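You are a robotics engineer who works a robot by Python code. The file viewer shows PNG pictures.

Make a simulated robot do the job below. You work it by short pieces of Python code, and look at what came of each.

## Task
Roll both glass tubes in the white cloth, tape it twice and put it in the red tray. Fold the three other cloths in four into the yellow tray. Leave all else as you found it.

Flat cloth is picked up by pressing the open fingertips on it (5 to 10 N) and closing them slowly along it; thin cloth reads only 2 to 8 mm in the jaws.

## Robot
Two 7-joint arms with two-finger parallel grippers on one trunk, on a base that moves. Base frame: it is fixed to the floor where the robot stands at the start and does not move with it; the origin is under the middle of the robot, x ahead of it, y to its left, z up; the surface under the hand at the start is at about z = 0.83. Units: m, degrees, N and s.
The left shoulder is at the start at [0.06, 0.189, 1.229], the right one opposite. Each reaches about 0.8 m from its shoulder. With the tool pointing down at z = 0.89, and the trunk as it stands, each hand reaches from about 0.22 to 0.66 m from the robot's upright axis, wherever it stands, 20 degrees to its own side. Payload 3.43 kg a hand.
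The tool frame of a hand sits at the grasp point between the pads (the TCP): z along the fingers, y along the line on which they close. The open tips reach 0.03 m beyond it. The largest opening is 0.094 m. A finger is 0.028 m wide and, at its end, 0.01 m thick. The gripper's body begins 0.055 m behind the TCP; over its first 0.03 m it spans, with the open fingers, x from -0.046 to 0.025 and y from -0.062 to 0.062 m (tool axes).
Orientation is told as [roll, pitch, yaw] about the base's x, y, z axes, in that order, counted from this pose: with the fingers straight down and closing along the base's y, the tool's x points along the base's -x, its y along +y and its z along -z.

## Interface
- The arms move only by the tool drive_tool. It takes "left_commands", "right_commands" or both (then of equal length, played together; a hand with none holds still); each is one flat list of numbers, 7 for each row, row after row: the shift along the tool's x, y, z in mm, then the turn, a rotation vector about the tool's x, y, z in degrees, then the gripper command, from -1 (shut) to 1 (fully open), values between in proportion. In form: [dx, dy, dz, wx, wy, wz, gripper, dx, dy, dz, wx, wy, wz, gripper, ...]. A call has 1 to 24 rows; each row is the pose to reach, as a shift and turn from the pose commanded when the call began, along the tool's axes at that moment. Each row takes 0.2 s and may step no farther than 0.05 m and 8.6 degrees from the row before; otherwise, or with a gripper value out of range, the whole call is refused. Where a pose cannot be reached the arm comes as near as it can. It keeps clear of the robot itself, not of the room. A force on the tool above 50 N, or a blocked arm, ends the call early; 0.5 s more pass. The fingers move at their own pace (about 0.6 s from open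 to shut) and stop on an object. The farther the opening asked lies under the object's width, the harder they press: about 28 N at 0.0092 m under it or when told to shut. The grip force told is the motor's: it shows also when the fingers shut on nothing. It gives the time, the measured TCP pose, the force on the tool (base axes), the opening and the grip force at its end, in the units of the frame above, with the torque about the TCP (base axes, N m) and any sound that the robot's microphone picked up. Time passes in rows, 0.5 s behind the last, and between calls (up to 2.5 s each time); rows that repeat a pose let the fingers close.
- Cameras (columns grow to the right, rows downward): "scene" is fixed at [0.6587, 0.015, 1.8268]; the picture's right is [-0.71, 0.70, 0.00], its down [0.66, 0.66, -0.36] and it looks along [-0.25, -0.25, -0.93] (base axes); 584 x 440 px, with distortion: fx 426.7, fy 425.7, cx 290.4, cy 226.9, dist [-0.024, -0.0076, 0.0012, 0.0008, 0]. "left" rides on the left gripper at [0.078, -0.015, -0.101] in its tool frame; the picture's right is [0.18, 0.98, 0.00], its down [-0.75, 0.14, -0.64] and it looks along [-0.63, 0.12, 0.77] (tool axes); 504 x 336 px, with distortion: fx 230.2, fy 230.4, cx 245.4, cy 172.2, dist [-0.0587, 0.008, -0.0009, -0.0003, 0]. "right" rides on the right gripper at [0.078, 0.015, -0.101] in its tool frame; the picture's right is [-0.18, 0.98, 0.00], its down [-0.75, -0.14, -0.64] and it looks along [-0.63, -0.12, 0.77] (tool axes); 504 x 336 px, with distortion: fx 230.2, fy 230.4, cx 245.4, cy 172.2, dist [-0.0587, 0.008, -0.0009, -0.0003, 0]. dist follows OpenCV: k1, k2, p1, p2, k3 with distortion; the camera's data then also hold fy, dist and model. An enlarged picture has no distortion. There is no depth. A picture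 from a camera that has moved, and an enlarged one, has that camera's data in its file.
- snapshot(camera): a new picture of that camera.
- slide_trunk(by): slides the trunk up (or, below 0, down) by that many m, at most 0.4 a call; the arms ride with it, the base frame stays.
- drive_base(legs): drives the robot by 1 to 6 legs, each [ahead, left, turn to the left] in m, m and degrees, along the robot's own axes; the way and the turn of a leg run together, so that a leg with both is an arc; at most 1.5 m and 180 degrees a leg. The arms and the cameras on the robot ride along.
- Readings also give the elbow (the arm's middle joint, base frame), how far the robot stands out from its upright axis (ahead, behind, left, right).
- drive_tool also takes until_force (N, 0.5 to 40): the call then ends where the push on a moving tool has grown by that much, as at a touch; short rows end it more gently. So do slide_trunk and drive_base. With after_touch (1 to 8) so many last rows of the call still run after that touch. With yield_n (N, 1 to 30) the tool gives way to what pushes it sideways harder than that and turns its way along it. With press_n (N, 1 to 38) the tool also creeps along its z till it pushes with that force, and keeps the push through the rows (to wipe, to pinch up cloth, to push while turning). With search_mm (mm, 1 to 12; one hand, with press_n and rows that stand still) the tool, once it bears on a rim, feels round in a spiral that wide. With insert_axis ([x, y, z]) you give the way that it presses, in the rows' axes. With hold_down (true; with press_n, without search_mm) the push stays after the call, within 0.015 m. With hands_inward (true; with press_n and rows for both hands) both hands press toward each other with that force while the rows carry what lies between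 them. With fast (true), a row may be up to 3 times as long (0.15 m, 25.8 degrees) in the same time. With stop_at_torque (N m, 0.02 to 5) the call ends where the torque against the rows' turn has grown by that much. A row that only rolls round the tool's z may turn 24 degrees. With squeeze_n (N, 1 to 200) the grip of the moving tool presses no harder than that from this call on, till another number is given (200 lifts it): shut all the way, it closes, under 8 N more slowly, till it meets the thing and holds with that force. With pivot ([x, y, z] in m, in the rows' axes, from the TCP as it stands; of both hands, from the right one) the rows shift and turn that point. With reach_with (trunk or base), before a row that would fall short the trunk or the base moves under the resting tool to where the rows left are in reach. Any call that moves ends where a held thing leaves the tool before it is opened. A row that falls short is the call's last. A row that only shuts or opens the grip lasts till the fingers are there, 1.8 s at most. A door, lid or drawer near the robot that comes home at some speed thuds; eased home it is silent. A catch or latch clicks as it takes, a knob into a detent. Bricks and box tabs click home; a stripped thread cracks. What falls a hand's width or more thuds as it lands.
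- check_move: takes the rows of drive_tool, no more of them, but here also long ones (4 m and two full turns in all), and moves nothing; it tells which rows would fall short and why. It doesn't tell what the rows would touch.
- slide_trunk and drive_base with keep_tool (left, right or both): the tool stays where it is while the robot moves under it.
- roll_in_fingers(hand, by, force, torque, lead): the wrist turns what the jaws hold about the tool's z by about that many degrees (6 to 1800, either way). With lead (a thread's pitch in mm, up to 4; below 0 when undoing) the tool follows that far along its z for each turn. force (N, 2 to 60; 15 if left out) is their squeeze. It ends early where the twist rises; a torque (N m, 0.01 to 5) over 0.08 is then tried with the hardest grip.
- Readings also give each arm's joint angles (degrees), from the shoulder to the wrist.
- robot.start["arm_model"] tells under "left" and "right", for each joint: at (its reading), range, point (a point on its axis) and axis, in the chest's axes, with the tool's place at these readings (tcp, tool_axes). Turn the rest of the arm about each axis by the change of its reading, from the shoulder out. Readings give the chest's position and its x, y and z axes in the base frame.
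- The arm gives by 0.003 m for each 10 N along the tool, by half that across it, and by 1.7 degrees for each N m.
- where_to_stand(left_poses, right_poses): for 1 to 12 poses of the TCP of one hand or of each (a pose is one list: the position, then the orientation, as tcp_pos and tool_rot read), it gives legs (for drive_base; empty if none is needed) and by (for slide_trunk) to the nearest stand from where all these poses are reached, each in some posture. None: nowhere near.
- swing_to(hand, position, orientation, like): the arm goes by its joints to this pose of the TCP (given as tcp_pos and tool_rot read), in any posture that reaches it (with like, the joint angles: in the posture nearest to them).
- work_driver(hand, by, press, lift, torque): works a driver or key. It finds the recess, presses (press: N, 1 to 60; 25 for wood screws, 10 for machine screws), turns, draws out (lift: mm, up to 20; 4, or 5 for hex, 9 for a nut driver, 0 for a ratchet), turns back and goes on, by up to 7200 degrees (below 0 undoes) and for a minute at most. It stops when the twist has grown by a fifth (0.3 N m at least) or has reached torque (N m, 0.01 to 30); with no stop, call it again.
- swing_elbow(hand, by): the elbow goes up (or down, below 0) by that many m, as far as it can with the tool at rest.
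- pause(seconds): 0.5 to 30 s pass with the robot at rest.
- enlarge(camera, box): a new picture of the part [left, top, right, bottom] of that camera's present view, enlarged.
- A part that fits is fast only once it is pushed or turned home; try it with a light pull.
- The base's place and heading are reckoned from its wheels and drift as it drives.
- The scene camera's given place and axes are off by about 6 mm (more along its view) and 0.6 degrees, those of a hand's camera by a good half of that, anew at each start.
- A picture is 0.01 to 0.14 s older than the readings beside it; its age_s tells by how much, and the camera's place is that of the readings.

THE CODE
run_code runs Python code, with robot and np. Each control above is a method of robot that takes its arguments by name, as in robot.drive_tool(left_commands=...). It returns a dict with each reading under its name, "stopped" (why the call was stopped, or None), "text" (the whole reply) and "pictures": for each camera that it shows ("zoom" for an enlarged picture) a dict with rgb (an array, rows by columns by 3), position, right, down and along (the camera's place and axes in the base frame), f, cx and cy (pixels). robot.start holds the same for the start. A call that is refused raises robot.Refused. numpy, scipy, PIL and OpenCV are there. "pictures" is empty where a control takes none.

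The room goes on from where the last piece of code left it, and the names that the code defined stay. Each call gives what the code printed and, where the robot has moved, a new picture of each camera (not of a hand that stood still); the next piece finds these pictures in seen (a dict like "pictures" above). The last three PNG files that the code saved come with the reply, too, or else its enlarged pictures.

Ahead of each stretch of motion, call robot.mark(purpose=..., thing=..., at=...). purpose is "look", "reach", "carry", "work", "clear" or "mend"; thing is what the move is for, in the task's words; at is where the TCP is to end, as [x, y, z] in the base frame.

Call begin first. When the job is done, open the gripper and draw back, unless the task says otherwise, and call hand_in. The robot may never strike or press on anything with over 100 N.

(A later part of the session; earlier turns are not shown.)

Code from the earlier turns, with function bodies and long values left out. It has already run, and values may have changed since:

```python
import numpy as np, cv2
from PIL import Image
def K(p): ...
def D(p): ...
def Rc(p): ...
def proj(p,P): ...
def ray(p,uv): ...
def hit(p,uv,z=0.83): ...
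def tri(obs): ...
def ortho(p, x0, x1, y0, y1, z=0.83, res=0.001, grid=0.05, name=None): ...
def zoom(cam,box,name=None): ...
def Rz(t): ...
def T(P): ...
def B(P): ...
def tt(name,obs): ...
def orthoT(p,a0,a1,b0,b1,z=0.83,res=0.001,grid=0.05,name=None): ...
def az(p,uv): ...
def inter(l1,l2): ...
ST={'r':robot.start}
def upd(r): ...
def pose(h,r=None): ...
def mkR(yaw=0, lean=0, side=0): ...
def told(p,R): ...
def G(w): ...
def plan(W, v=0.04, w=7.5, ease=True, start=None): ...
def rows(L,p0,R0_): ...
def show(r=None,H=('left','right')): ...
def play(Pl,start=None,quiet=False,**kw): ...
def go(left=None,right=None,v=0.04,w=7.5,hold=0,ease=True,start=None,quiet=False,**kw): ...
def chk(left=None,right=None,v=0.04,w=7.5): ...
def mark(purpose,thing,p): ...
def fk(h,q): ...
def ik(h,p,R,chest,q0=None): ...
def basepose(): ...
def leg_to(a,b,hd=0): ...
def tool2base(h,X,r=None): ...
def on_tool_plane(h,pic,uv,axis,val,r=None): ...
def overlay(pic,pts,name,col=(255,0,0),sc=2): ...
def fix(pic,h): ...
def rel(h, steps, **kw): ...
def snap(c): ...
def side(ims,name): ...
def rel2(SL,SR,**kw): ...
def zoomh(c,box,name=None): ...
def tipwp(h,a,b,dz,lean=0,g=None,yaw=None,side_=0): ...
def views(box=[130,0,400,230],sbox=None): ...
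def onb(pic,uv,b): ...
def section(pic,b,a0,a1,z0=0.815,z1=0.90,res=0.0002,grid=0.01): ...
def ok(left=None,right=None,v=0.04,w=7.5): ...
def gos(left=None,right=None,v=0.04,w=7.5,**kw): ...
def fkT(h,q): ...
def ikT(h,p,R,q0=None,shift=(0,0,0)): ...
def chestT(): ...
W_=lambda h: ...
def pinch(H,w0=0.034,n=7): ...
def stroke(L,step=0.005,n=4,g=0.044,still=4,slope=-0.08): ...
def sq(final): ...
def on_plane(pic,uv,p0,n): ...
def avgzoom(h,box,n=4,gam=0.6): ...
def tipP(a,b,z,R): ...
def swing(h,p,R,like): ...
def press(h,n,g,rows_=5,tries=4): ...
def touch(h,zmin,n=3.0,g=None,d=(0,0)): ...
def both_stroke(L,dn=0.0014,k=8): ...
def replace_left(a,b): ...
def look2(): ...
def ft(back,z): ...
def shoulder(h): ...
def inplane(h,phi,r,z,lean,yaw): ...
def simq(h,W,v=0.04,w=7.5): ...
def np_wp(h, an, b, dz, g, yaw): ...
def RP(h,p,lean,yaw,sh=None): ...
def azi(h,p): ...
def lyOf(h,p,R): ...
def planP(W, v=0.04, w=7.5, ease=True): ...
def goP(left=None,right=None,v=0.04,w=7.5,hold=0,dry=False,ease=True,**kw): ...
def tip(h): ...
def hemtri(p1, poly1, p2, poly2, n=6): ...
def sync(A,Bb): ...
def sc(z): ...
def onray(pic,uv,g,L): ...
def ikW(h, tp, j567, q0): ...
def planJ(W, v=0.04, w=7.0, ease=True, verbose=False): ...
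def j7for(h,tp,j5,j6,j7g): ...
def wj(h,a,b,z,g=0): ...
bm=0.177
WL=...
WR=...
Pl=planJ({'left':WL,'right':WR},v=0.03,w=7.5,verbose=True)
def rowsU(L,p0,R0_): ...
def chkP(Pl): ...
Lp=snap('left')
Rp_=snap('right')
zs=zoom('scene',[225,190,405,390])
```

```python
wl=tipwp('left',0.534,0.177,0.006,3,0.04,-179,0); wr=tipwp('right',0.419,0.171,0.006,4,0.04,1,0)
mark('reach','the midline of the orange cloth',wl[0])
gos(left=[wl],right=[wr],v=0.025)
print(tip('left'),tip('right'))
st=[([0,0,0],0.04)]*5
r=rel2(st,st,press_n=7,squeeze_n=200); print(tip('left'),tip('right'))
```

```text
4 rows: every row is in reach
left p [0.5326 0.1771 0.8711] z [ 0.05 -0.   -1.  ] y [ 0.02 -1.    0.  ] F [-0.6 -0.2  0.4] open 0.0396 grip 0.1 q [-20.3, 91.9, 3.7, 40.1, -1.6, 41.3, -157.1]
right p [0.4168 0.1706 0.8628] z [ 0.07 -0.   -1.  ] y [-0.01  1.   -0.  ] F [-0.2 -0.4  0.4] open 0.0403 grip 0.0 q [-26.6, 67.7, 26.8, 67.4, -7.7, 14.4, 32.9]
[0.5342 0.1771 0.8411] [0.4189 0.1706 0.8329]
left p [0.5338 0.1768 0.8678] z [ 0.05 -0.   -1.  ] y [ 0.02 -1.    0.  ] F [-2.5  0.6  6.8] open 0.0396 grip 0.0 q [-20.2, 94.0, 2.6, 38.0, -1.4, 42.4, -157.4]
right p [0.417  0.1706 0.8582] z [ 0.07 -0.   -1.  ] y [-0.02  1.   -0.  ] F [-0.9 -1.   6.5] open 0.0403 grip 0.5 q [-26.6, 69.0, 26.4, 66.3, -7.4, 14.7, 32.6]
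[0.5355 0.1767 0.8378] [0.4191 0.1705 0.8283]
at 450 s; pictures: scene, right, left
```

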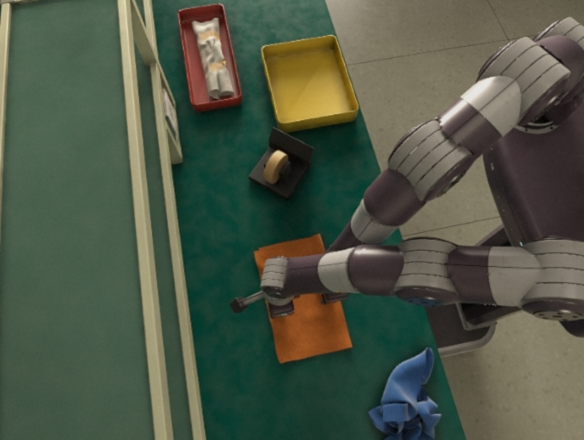

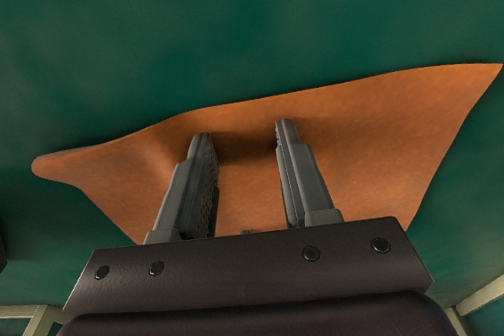

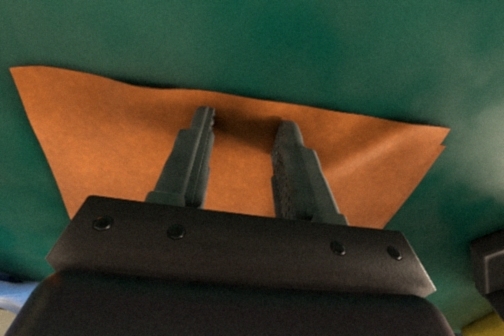

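```python
st=[([0,0,0],w) for w in (0.035,0.03,0.025,0.02,0.015,0.008,0,0)]
r=rel2(st,st,press_n=7)
zl=zoomh('left',[170,50,330,170]); zr=zoomh('right',[160,60,320,180]); zs=zoom('scene',[225,190,405,390])
side([Image.fromarray(z['rgb']).resize((756,498)) for z in (zl,zr)],'a2.png')
orthoT(sc(zs),0.30,0.65,-0.02,0.38,z=0.833,res=0.0006,grid=0.02,name='a1.png')
```

```text
left p [0.5335 0.1767 0.8678] z [ 0.05 -0.   -1.  ] y [ 0.02 -1.    0.01] F [-2.9  0.2  7. ] open 0.0026 grip 17.2 q [-20.2, 93.7, 2.8, 38.3, -1.3, 42.2, -157.7]
right p [0.4185 0.171  0.8583] z [ 0.08  0.   -1.  ] y [-0.02  1.    0.  ] F [ 1.8 -0.2  6.8] open 0.0042 grip 22.6 q [-26.6, 68.9, 26.5, 66.3, -7.8, 14.3, 32.9]
at 458 s; pictures: scene, right, left, a2.png, a1.png
```

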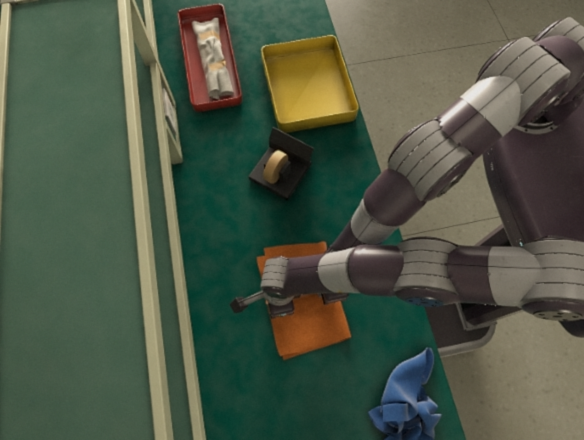

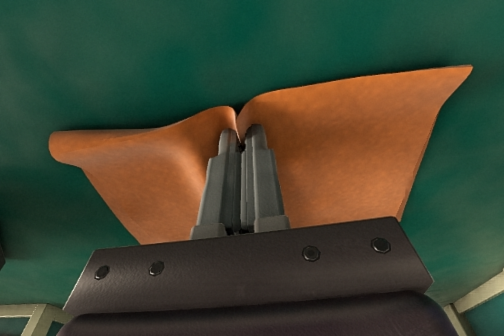

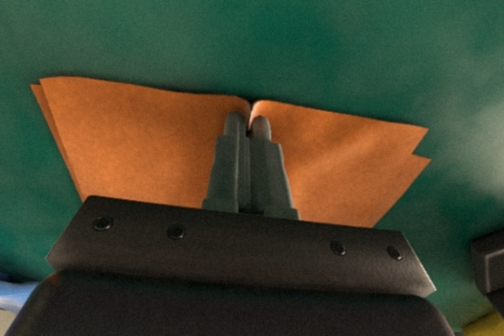

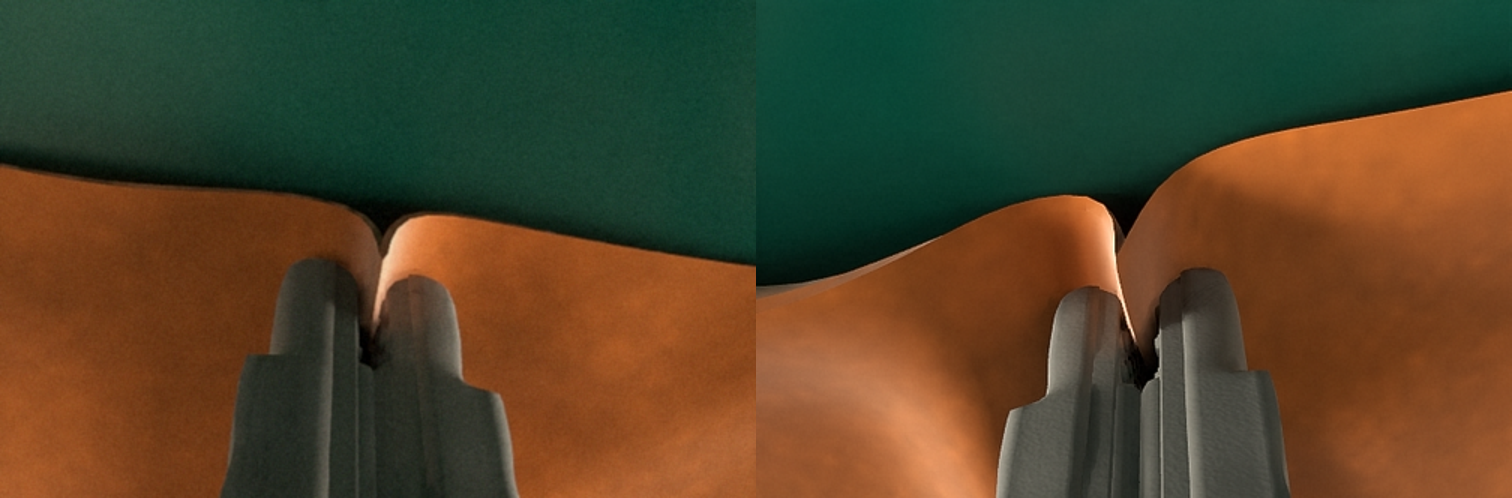

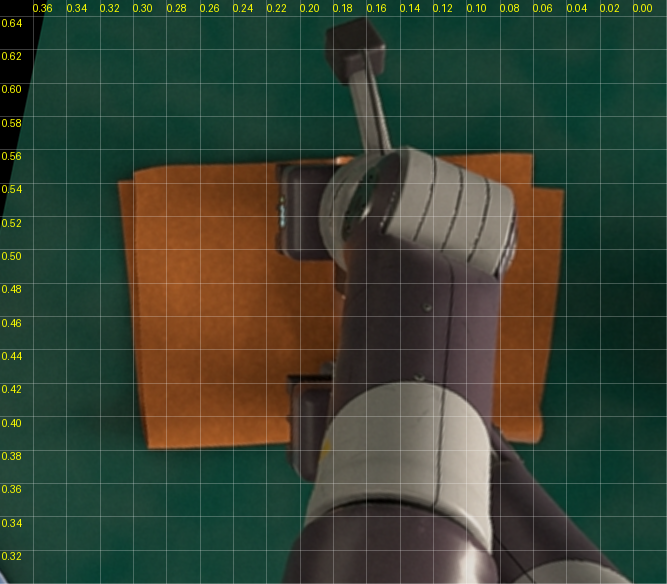

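```python
mark('work','fold the orange cloth a second time',pose('left')[0]+[0,0,0.16])
st=[([0,0,z],0) for z in (0.004,0.012,0.024,0.034)]
r=rel2(st,st,squeeze_n=200)
zl=zoomh('left',[150,20,350,170]); zr=zoomh('right',[140,30,340,180]); zs=zoom('scene',[225,190,405,390])
side([Image.fromarray(z['rgb']).resize((756,498)) for z in (zl,zr)],'a2.png')
orthoT(sc(zs),0.30,0.65,-0.02,0.38,z=0.833,res=0.0006,grid=0.02,name='a1.png')
```

```text
left p [0.533  0.1775 0.8995] z [ 0.05 -0.   -1.  ] y [ 0.02 -1.    0.01] F [-0.9 -0.2  0.3] open 0.0026 grip 17.8 q [-20.2, 84.7, 6.1, 46.1, -1.5, 40.0, -157.5]
right p [0.4178 0.1699 0.8895] z [ 0.07 -0.   -1.  ] y [-0.02  1.   -0.  ] F [0.2 0.  0.1] open 0.004 grip 22.4 q [-26.6, 62.5, 27.6, 71.2, -7.5, 14.9, 32.7]
at 459 s; pictures: scene, right, left, a2.png, a1.png
```

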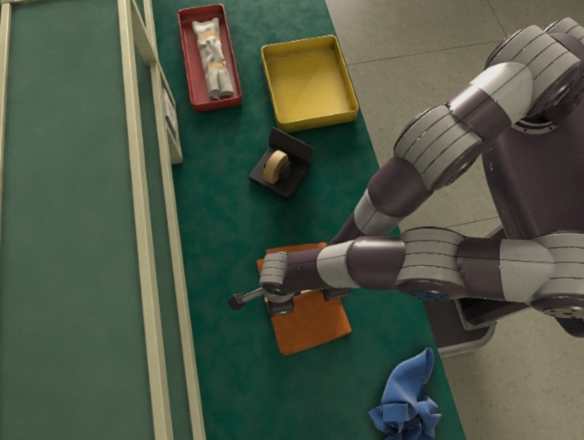

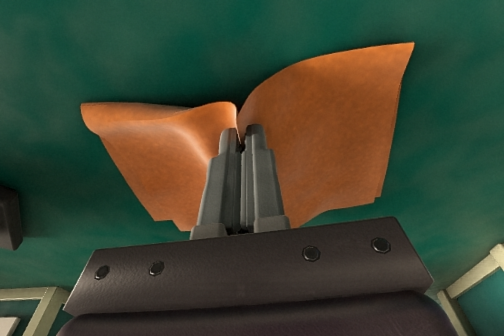

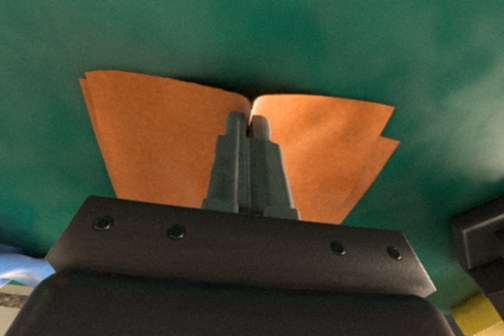

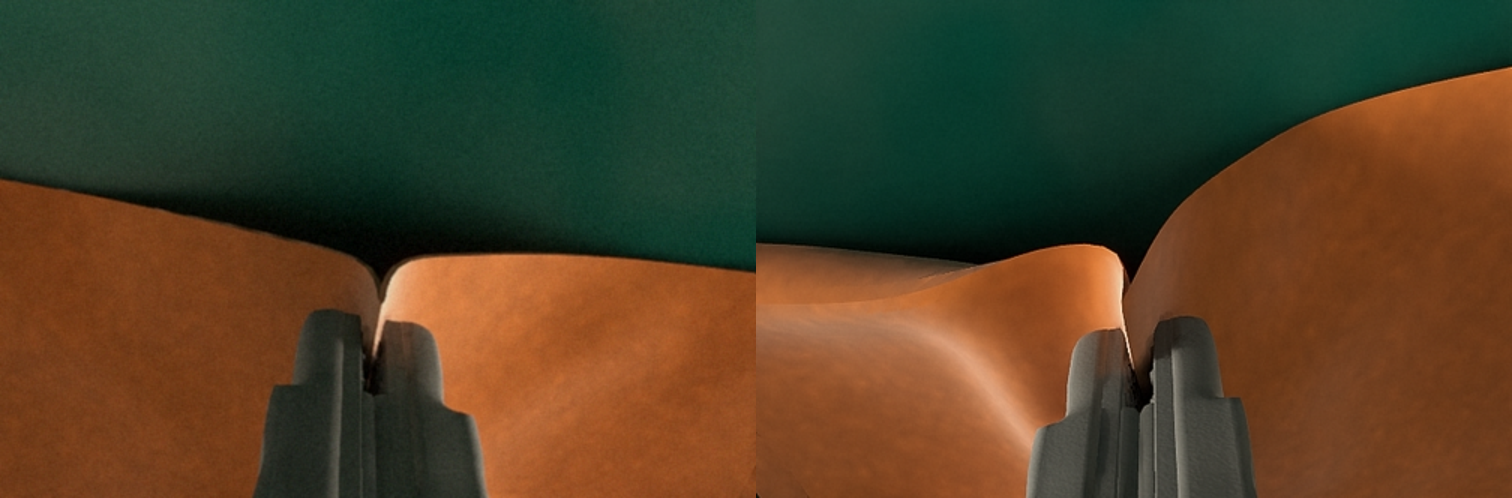

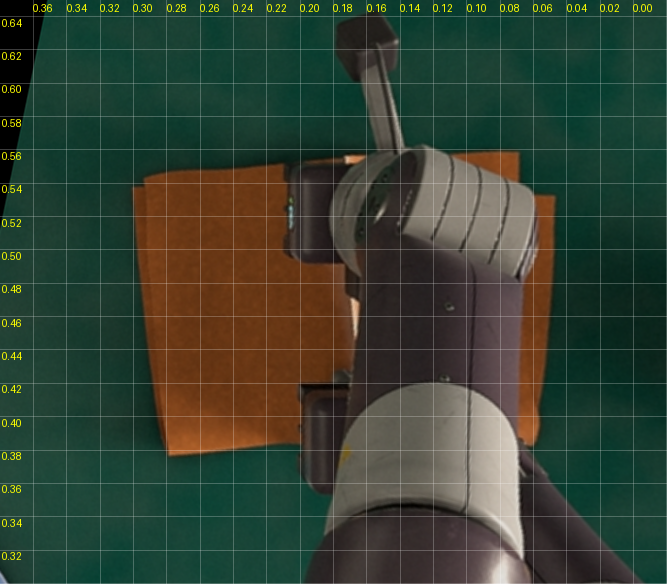

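```python
tl,tr=tip('left'),tip('right'); Rl=pose('left')[1]; Rr_=pose('right')[1]; print(tl,tr)
def pair(da,db,z,g=0.0,Rl_=None,Rr2=None):
    A=Rl if Rl_ is None else Rl_; Bq=Rr_ if Rr2 is None else Rr2
    return (np.array([tl[0]+da,tl[1]+db,z+0.004])-A[:,2]*0.03,A,g),(np.array([tr[0]+da,tr[1]+db,z-0.004])-Bq[:,2]*0.03,Bq,g)
Rr0=mkR(1,0); Rl0=mkR(-179,0)
P=[pair(0,0,0.93),pair(-0.02,0,0.99),pair(-0.08,0,1.045,0,Rl0,Rr0),pair(-0.14,0,1.06,0,Rl0,Rr0)]
chk(left=[p[0] for p in P],right=[p[1] for p in P],v=0.03)
for h,i in (('left',0),('right',1)): print(ikT(h,P[-1][i][0],P[-1][i][1],ST['r'][h+'_joint angles']))
```

```text
[0.5347 0.1774 0.8695] [0.42   0.1699 0.8596]
11 rows: every row is in reach
(array([ -27.,   35.,   14.,   97.,   -0.,   33., -152.]), 0.0)
(array([-36.,  19.,  28., 114.,  -0.,  19.,  35.]), 0.0)
at 459 s; pictures: scene
```

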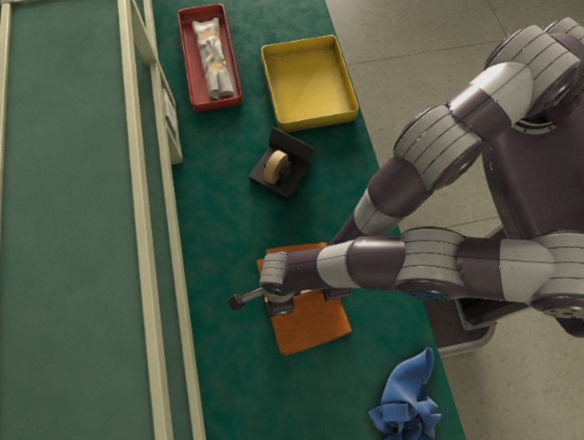

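```python
P=[pair(0,0,0.93),pair(-0.015,0,0.99),pair(-0.06,0,1.045,0,Rl0,Rr0),pair(-0.105,0,1.062,0,Rl0,Rr0)]
mark('work','fold the orange cloth a second time',P[-1][0][0])
gos(left=[p[0] for p in P],right=[p[1] for p in P],v=0.028)
for ch in (0,-0.06,-0.1):
    for db in (-0.08,0.06):
        print(ch,db,[ikT(h,P[-1][i][0]+[0,db,-0.22],P[-1][i][1],ST['r'][h+'_joint angles'],shift=(0,0,ch))[0] for h,i in (('left',0),('right',1))])
```

```text
10 rows: every row is in reach
left p [0.4283 0.1768 1.096 ] z [-0.    0.01 -1.  ] y [ 0.02 -1.   -0.01] F [-1.7 -0.4  0. ] open 0.0026 grip 17.7 q [-24.7, 37.8, 16.4, 87.4, -0.6, 38.4, -153.7]
right p [0.3152 0.1699 1.088 ] z [ 0. -0. -1.] y [-0.02  1.   -0.  ] F [1.3 0.1 0.2] open 0.004 grip 21.8 q [-33.1, 20.6, 29.5, 105.4, -0.5, 24.4, 32.5]
0 -0.08 [array([ -33.,   79.,   13.,   58.,   -0.,   31., -146.]), array([-20.,  54.,  41.,  86.,  -1.,  -2.,  20.])]
0 0.06 [array([ -17.,   68.,   22.,   72.,   -0.,   18., -162.]), array([-40.,  62.,  31.,  77.,   0.,  10.,  39.])]
-0.06 -0.08 [array([ -33.,   67.,   15.,   66.,   -0.,   32., -146.]), array([-20.,  45.,  36.,  99.,  -8.,  -0.,  27.])]
-0.06 0.06 [array([ -17.,   57.,   23.,   80.,   -0.,   20., -162.]), array([-40.,  51.,  32.,  84.,   0.,  13.,  39.])]
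-0.1 -0.08 [array([ -33.,   61.,   15.,   70.,   -0.,   34., -146.]), array([-20.,  35.,  40., 101.,   0.,   4.,  19.])]
-0.1 0.06 [array([ -17.,   50.,   23.,   84.,   -0.,   23., -162.]), array([-40.,  44.,  31.,  89.,   0.,  16.,  39.])]
at 462 s; pictures: scene, right, left
```

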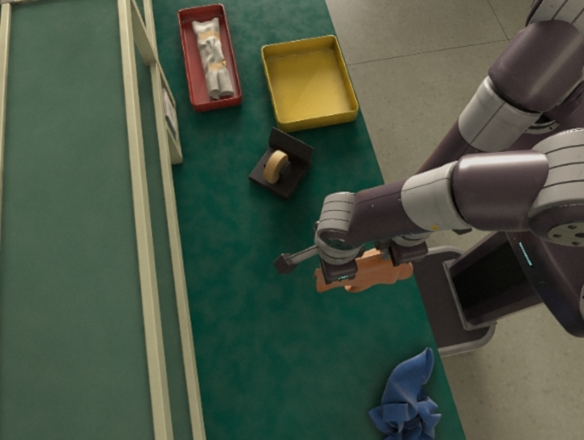

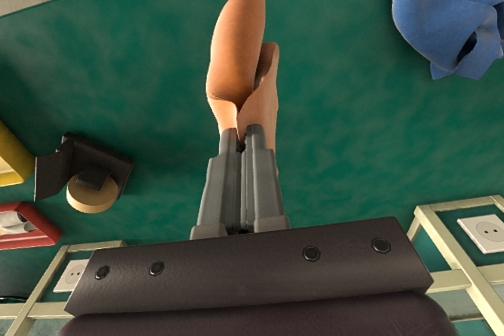

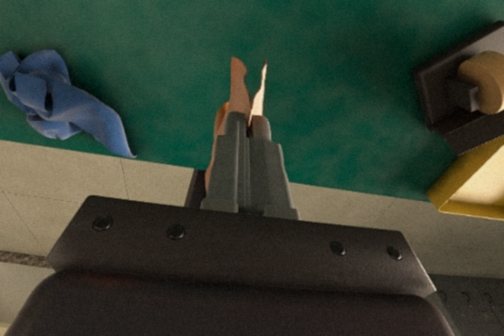

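```python
zl=zoomh('left',[150,0,350,170]); zr=zoomh('right',[140,0,340,180]); zs=zoom('scene',[290,230,440,350],'a1.png')
side([Image.fromarray(z['rgb']).resize((756,498)) for z in (zl,zr)],'a2.png')
```

```text
at 463 s; pictures: a1.png, a2.png
```

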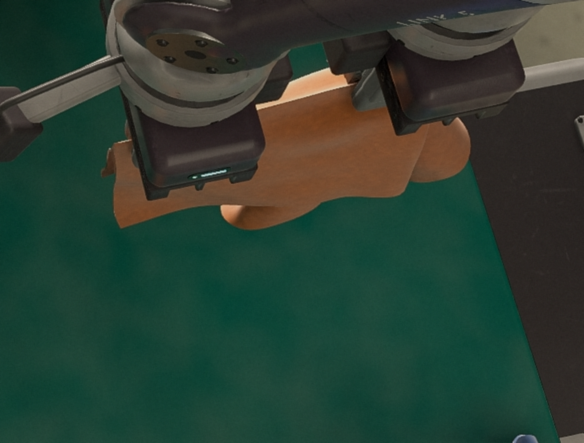

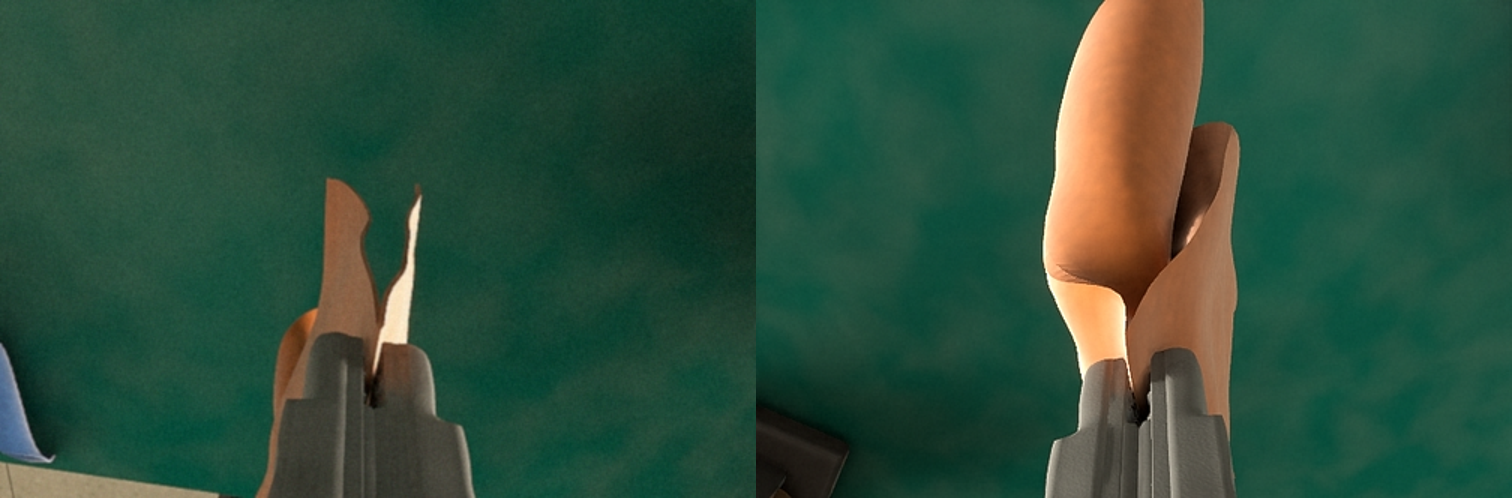

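```python
zs=zoom('scene',[310,240,420,305]); Image.fromarray(zs['rgb']).resize((1168,886)).save('a1.png')
zr=zoomh('right',[170,0,330,150]); zl=zoomh('left',[190,40,310,210])
side([Image.fromarray(z['rgb']).resize((756,498)) for z in (zl,zr)],'a2.png')
for z in (0.94,0.90,0.86): print(z,[T(hit(sc(zs),uv,z)).round(3) for uv in ((60,285),(230,290),(440,240),(540,200))])
```

```text
0.94 [array([0.432, 0.183, 0.94 ]), array([0.366, 0.198, 0.94 ]), array([0.278, 0.196, 0.94 ]), array([0.234, 0.188, 0.94 ])]
0.9 [array([0.427, 0.174, 0.9  ]), array([0.358, 0.191, 0.9  ]), array([0.266, 0.188, 0.9  ]), array([0.22, 0.18, 0.9 ])]
0.86 [array([0.422, 0.166, 0.86 ]), array([0.351, 0.183, 0.86 ]), array([0.255, 0.18 , 0.86 ]), array([0.206, 0.171, 0.86 ])]
at 463 s; pictures: a1.png, a2.png
```

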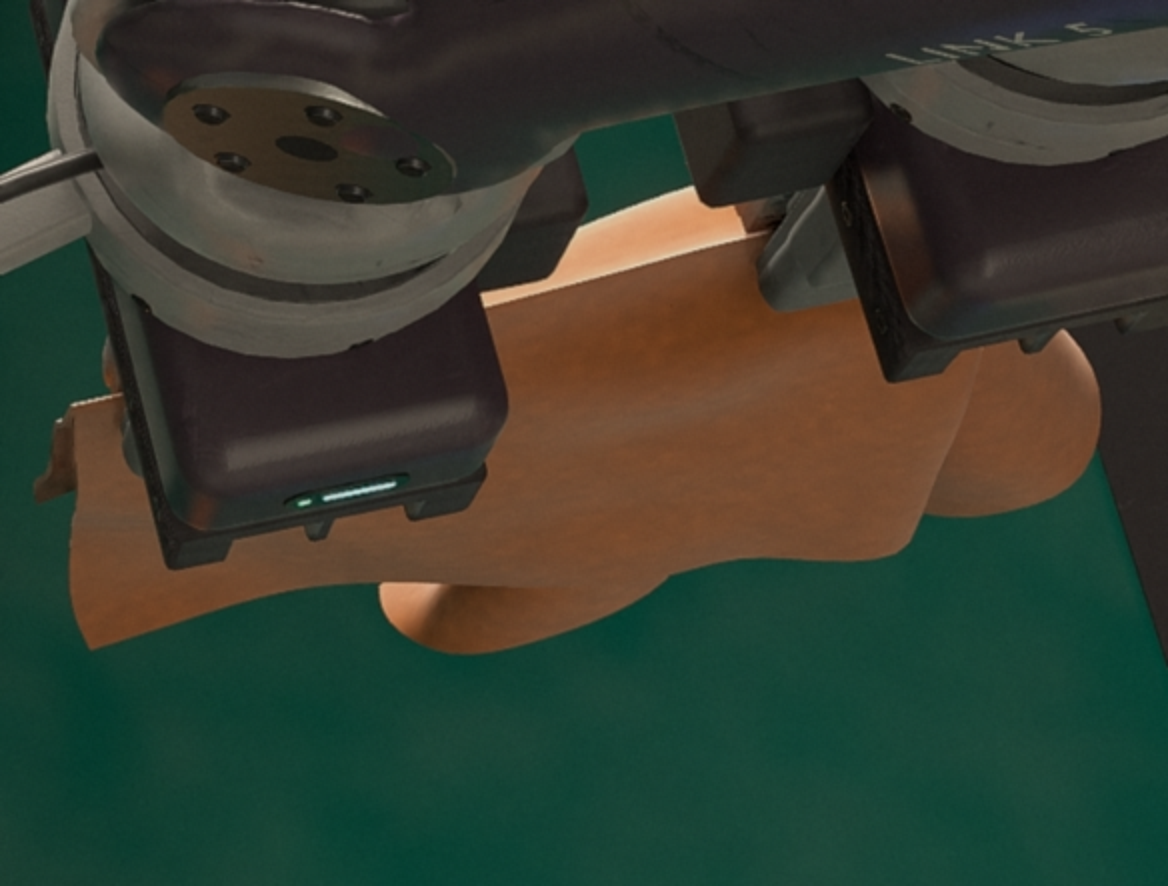

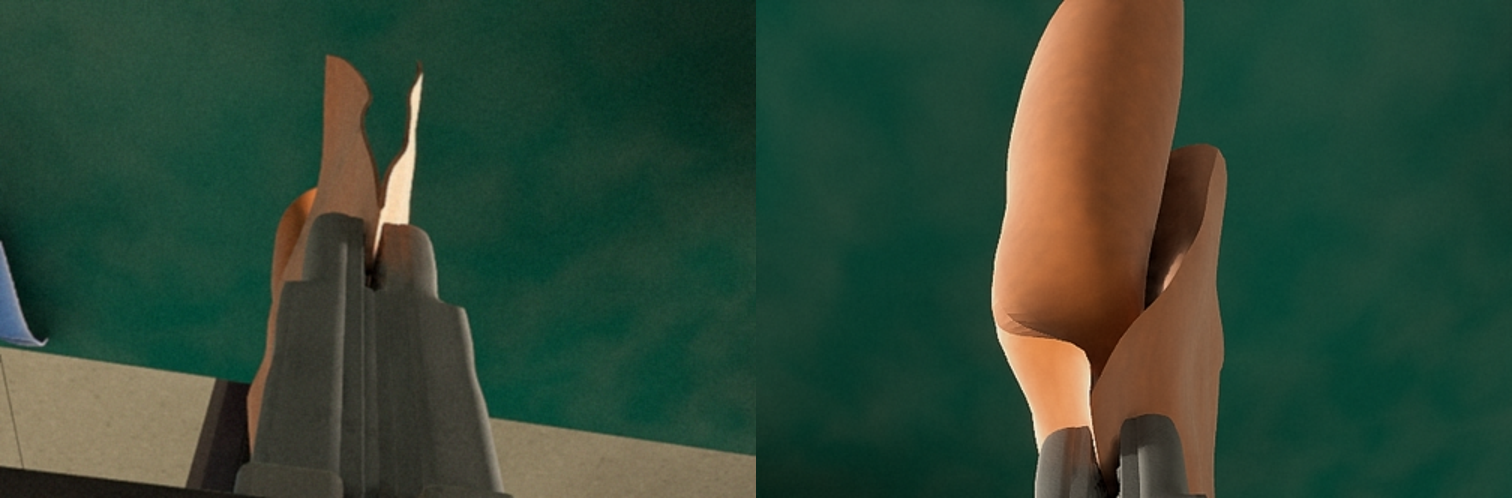

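```python
WL=[((0.44,0.18,1.10),0,-179,0),((0.48,0.20,1.17),8,-150,0),((0.52,0.21,1.24),20,-80,0),((0.53,0.21,1.25),24,5,0)]
WR=[((0.322,0.17,1.075),0,1,0.03),((0.33,0.10,1.09),12,5,0.045),((0.36,0.08,1.08),38,14,0.05),((0.39,0.13,1.09),58,22,0.05)]
mark('mend','the orange cloth: hang it out to fold again',[0.52,0.21,1.277])
goP(left=WL,right=WR,v=0.035,w=8)
```

```text
26 rows: every row is in reach
left p [0.5187 0.2142 1.2767] z [ 0.39 -0.12 -0.91] y [-0.06  0.99 -0.16] F [-0.5  0.   0.3] open 0.0026 grip 17.9 q [-16.4, 21.9, 10.6, 85.7, 0.4, 37.5, 21.5]
right p [0.366  0.1209 1.1052] z [ 0.79  0.31 -0.53] y [-0.37  0.93 -0.  ] F [-0.4  0.   0.3] open 0.0491 grip 0.1 q [-22.5, 5.6, 61.5, 116.5, 0.7, -61.6, -0.3]
at 469 s; pictures: scene, right, left
```

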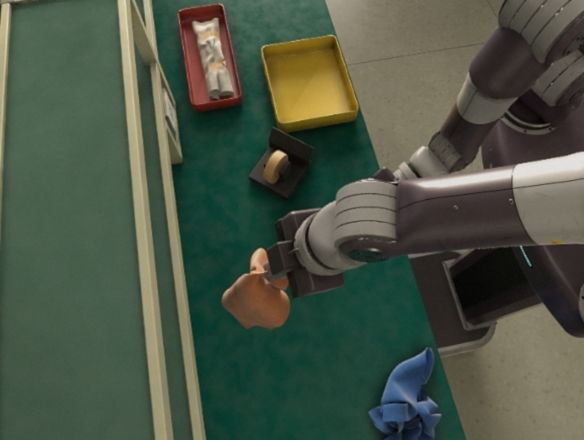

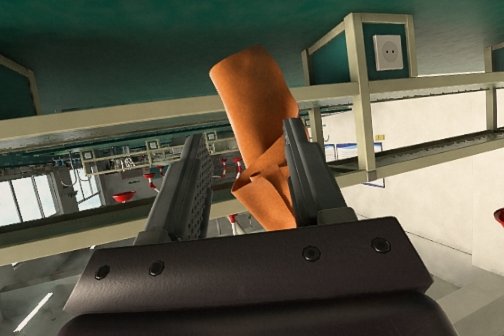

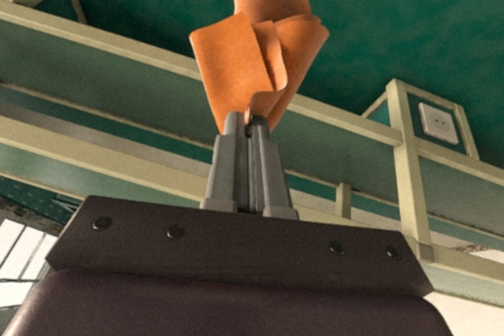

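```python
zs=zoom('scene',[225,245,335,355]); zl=zoomh('left',[130,0,370,170]); zr=zoomh('right',[150,0,390,240])
side([Image.fromarray(zr['rgb']).resize((756,498)),Image.fromarray(zl['rgb']).resize((756,498))],'a2.png')
Image.fromarray(zs['rgb']).save('a1.png')
```

```text
at 470 s; pictures: a2.png, a1.png
```

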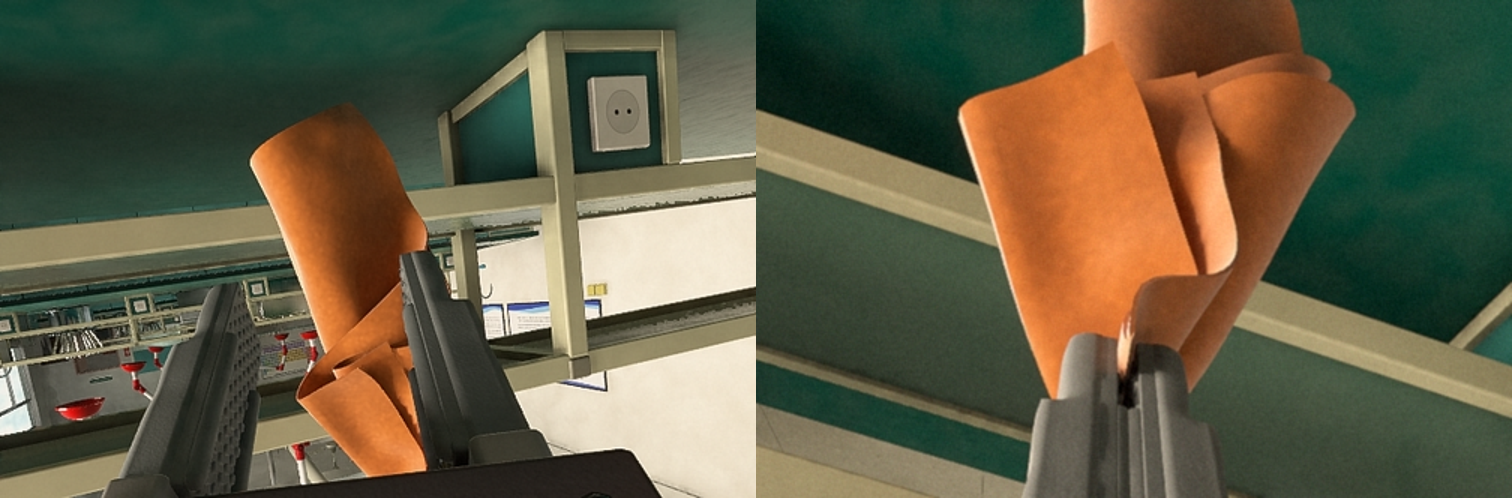

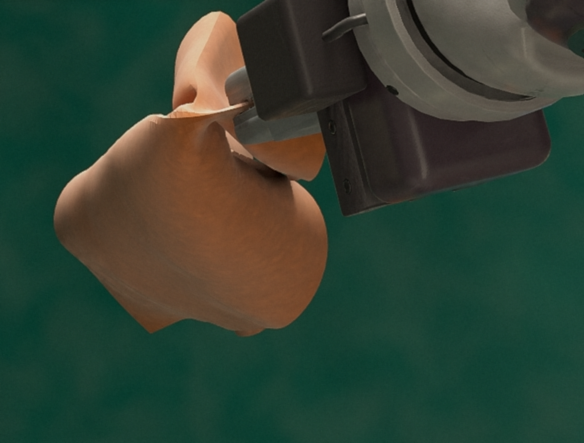

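```python
zr2=zoomh('right',[222,150,312,230]); zl2=zoomh('left',[185,0,335,120])
side([Image.fromarray(zr2['rgb']).resize((756,498)),Image.fromarray(zl2['rgb']).resize((756,498))],'a2.png')
g=tip('left')
for nm,uv in (('A',(357,42)),('B',(440,72)),('fold',(205,108))):
    for L_ in (0.11,0.125,0.14):
        X=onray(zl,np.array(uv)/1.5,g,L_); print(nm,L_,X.round(3),(proj(zr2,B(X))*1.5).round())
```

```text
A 0.11 [0.513 0.18  1.145] [357. 212.]
A 0.125 [0.521 0.178 1.129] [323. 132.]
A 0.14 [0.529 0.176 1.114] [292.  60.]
B 0.11 [0.515 0.205 1.141] [462. 167.]
B 0.125 [0.523 0.205 1.125] [436.  89.]
B 0.14 [0.531 0.205 1.109] [412.  18.]
fold 0.11 [0.536 0.142 1.163] [167. 315.]
fold 0.125 [0.546 0.137 1.149] [125. 248.]
fold 0.14 [0.555 0.133 1.136] [ 87. 186.]
at 470 s; pictures: a2.png
```

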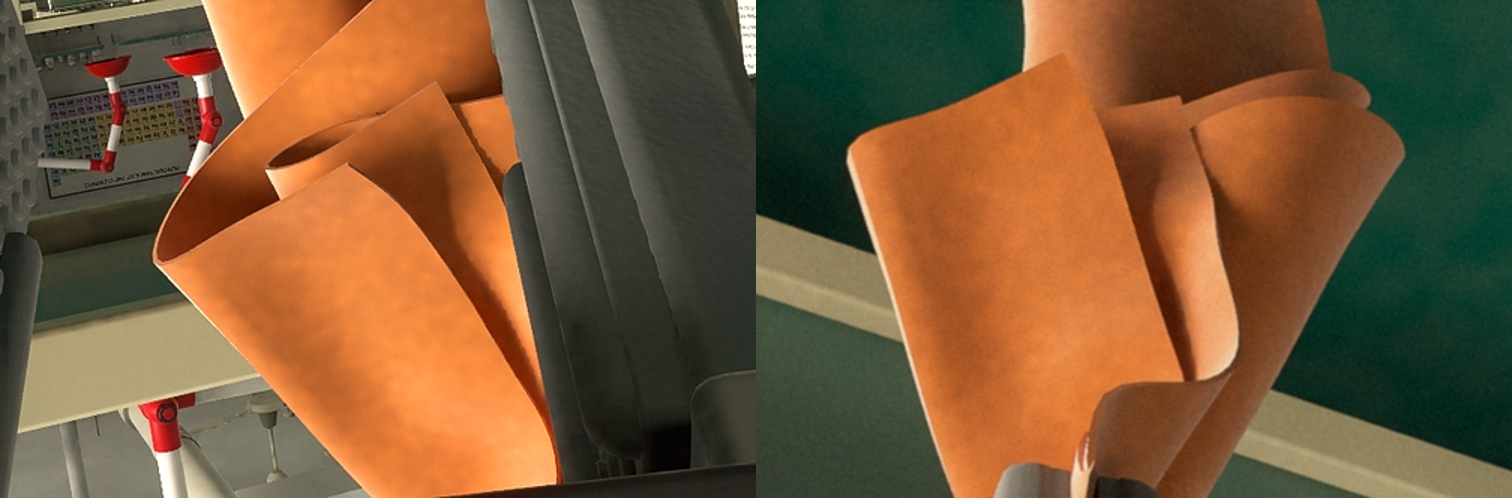

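```python
WL=[((0.535,0.215,1.25),24,80,0)]
WR=[((0.41,0.15,1.15),72,191,0.035)]
mark('mend','a corner of the orange cloth',[0.385,0.14,1.16])
goP(left=WL,right=WR,v=0.03,w=8)
```

```text
23 rows: every row is in reach
left p [0.5237 0.2178 1.2778] z [ 0.39 -0.12 -0.91] y [-0.9   0.15 -0.4 ] F [-0.5  0.   0.1] open 0.0026 grip 17.1 q [-15.9, 22.9, 10.4, 84.5, 0.2, 38.3, 95.8]
right p [0.3837 0.1391 1.1601] z [ 0.87  0.38 -0.31] y [ 0.33 -0.92 -0.2 ] F [-0.4 -0.1  0.1] open 0.037 grip 0.2 q [-23.8, 1.7, 64.0, 115.1, 0.2, -73.0, -167.6]
at 475 s; pictures: scene, right, left
```

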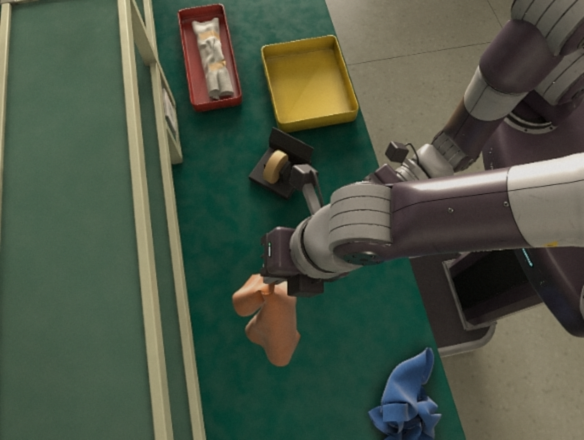

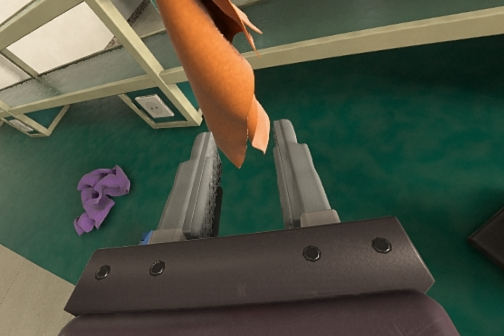

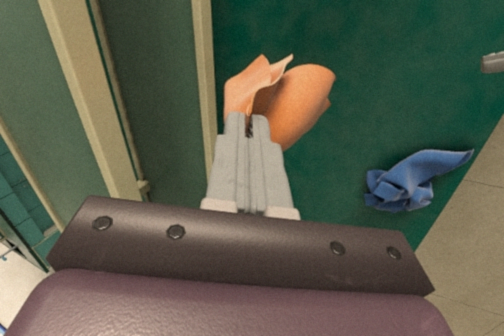

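```python
zs=zoom('scene',[225,245,335,355]); zl=zoomh('left',[130,0,370,170]); zr=zoomh('right',[150,0,390,170])
side([Image.fromarray(zr['rgb']).resize((756,498)),Image.fromarray(zl['rgb']).resize((756,498))],'a2.png')
Image.fromarray(zs['rgb']).save('a1.png')
```

```text
at 475 s; pictures: a2.png, a1.png
```

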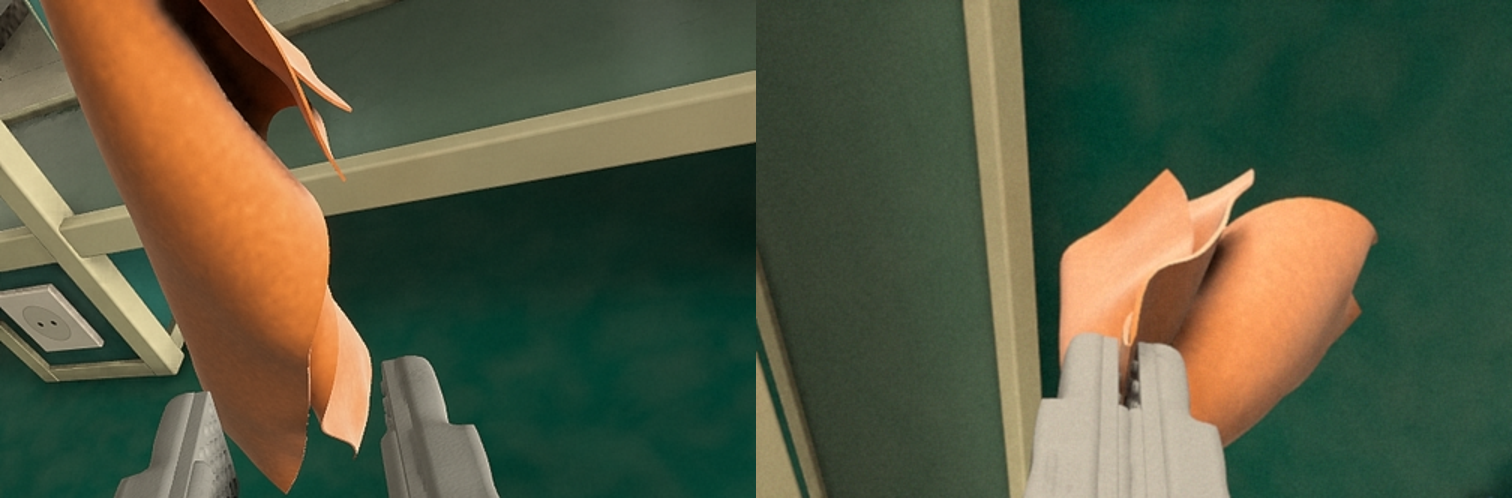

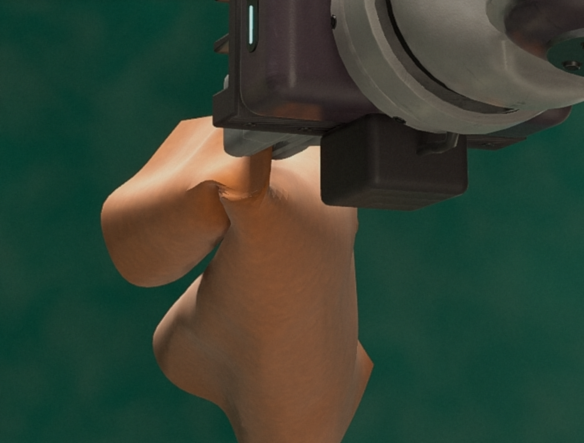

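```python
f15=lambda u,v:(u/1.5,v/1.5)
A_=T(tt('A',[(zr,f15(352,110)),(zl,f15(411,169))])); B_=T(tt('B',[(zr,f15(346,182)),(zl,f15(497,169))]))
print(azi('right',B_),np.linalg.norm(B_-tip('left')),np.linalg.norm(A_-tip('left')))
zr2=zoomh('right',[200,0,290,70]); zl2=zoomh('left',[225,40,325,120])
side([Image.fromarray(zr2['rgb']).resize((756,498)),Image.fromarray(zl2['rgb']).resize((756,498))],'a2.png')
print('B lower'); hemtri(zl,[f15(497,169),f15(465,186),f15(435,200)],zr,[f15(346,182),f15(328,150),f15(315,115),f15(300,103),f15(280,110),f15(268,130)],3)
print('B upper'); hemtri(zl,[f15(497,175),f15(475,205),f15(462,235),f15(435,258),f15(400,270)],zr,[f15(346,182),f15(320,135),f15(295,80),f15(255,0)],4)
print('A lower'); hemtri(zl,[f15(411,169),f15(360,215),f15(315,245)],zr,[f15(352,110),f15(315,92),f15(300,80)],3)
```

```text
A [0.5665 0.1795 1.1329] [array([ 3. , -1.7]), array([1.2, 3.6])]
B [0.5372 0.178  1.1238] [array([ 2.7, -1.4]), array([1. , 3.2])]
20.68392038829338 0.1317211746775249 0.12644803479076785
B lower
[331. 113.] [0.537 0.178 1.124] 8.3
[311. 124.] [0.55  0.185 1.115] 5.8
[290. 133.] [0.565 0.192 1.105] 4.7
B upper
[331. 117.] [0.537 0.179 1.123] 3.8
[314. 143.] [0.532 0.183 1.179] 0.1
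[295. 167.] [0.539 0.191 1.186] 14.9
[267. 180.] [0.554 0.199 1.18 ] 15.4
A lower
[274. 113.] [0.566 0.179 1.133] 9.5
[244. 140.] [0.589 0.195 1.123] 0.1
[210. 163.] [0.616 0.213 1.113] 0.1
at 475 s; pictures: a2.png
```

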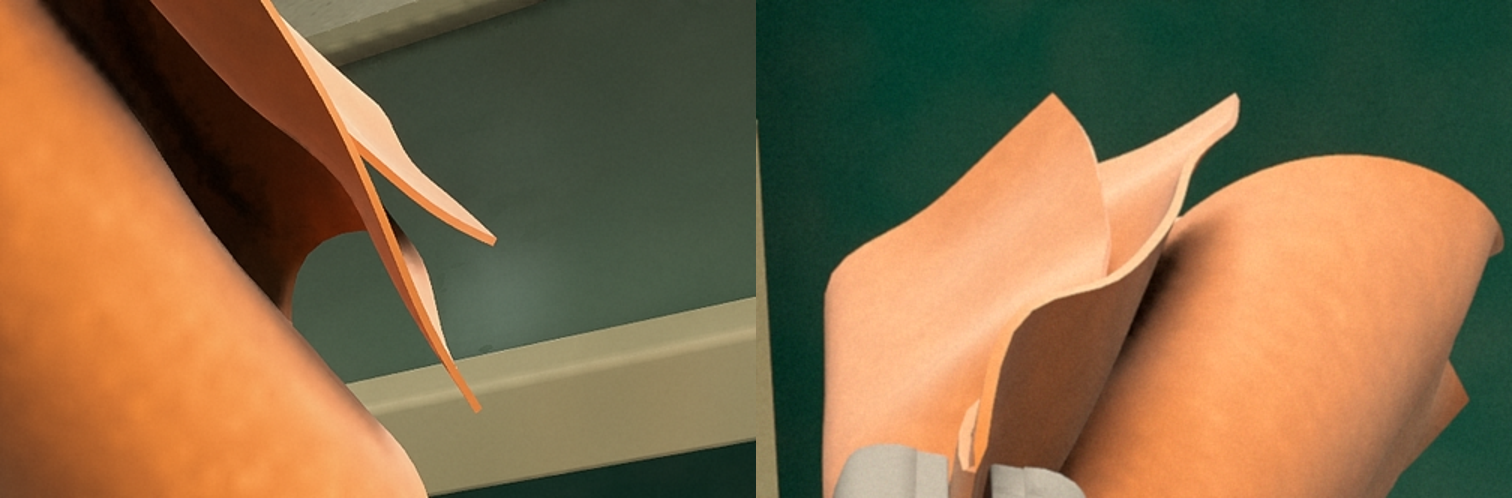

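```python
def onrayd(pic,uv,X):
    o=T(pic['position']); d=T(ray(pic,uv)[0]); return o+d*((X-o)@d)
C=onrayd(zr2,f15(478,410),B_); obB=(zr2,f15(478,410)); print(C)
ph=azi('right',C); yw=ph+168; Rg=RP('right',C,76,yw); tg=C+Rg@[0.010,0,0.021]
mark('mend','a corner of the orange cloth',tg-Rg[:,2]*0.03)
goP(right=[(tg-Rg[:,2]*0.035,76,yw,0.024)],v=0.03)
zr2=zoomh('right',[190,60,300,170]); zl2=zoomh('left',[245,20,365,120])
side([Image.fromarray(zr2['rgb']).resize((756,498)),Image.fromarray(zl2['rgb']).resize((756,498))],'a2.png')
```

```text
[0.5367 0.18   1.1243]
5 rows: every row is in reach
right p [0.4993 0.1635 1.1435] z [ 0.91  0.35 -0.24] y [ 0.3  -0.93 -0.2 ] F [-0.6 -0.2  0.1] open 0.0249 grip 0.1 q [-20.8, 20.1, 57.4, 90.7, -0.4, -64.1, -168.0]
at 477 s; pictures: scene, right, a2.png
```

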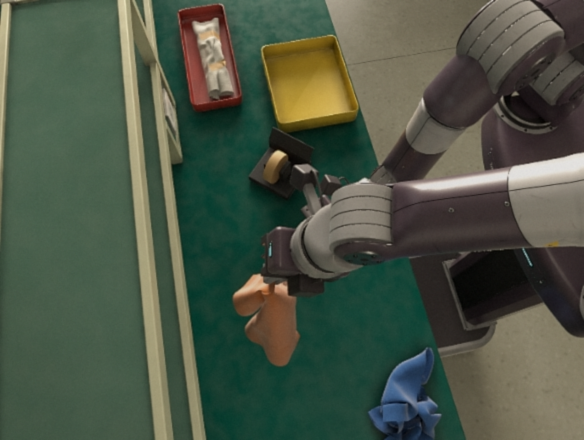

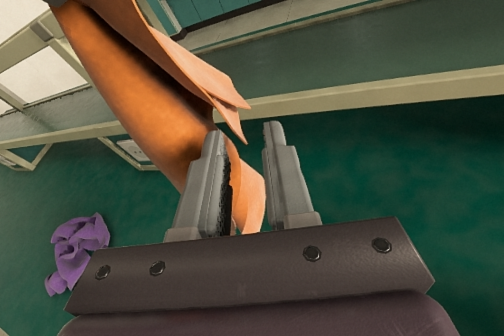

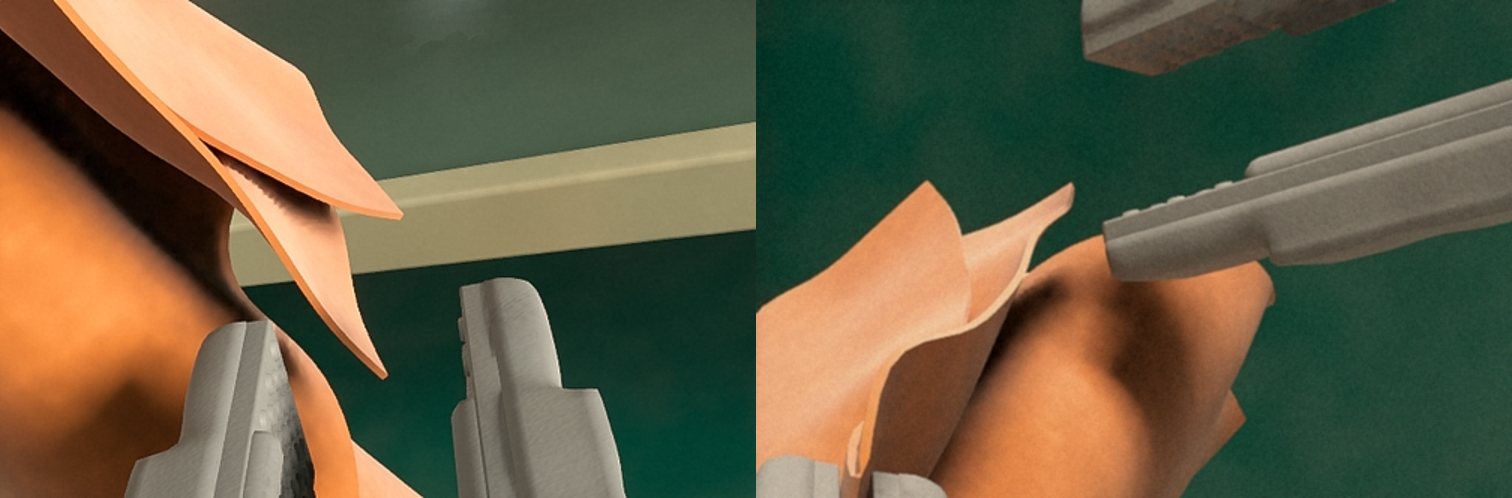

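```python
p,R=pose('right')
X=T(tt('B',[obB,(zr2,f15(385,377))])); lb=R.T@(X-p); print(lb)
X2=T(tt('B',[(zl2,f15(1073-756,183)),(zr2,f15(385,377))])); print(R.T@(X2-p))
XA=T(tt('A',[(zr,f15(352,110)),(zr2,f15(402,216))])); print(R.T@(XA-p))
XA=T(tt('A',[(zl2,f15(928-756,181)),(zr2,f15(402,216))])); print(R.T@(XA-p))
```

```text
B [0.5352 0.1791 1.1252] [array([0.9, 0.2]), array([-0.9, -0.1])]
[-0.0084  0.0001  0.0424]
B [0.5352 0.1776 1.1261] [array([1.7, 2.6]), array([ 3.3, -2.3])]
[-0.0074  0.0013  0.0416]
A [0.5625 0.1795 1.1345] [array([0.5, 0.1]), array([-1.1, -0.2])]
[0.0084 0.0061 0.0649]
A [0.5647 0.179  1.1332] [array([2.3, 3.9]), array([ 4.5, -3.1])]
[0.008  0.0075 0.0671]
at 477 s; pictures: none, as the robot has not moved
```

```python
m=R@[0.001,-0.003,0.030]
r=rel('right',[(m*0.3,0.024),(m*0.7,0.022),(m,0.02),(m,0.012),(m,0.004),(m,0),(m,0)])
zr2=zoomh('right',[190,60,300,170]); zl2=zoomh('left',[245,20,365,120])
side([Image.fromarray(zr2['rgb']).resize((756,498)),Image.fromarray(zl2['rgb']).resize((756,498))],'a2.png')
```

```text
right p [0.526  0.177  1.1389] z [ 0.91  0.34 -0.24] y [ 0.3  -0.93 -0.2 ] F [-0.8  0.2  0.5] open 0.002 grip 27.9 q [-21.7, 25.2, 54.6, 84.6, 1.1, -60.6, -168.6]
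at 480 s; pictures: scene, right, a2.png
```

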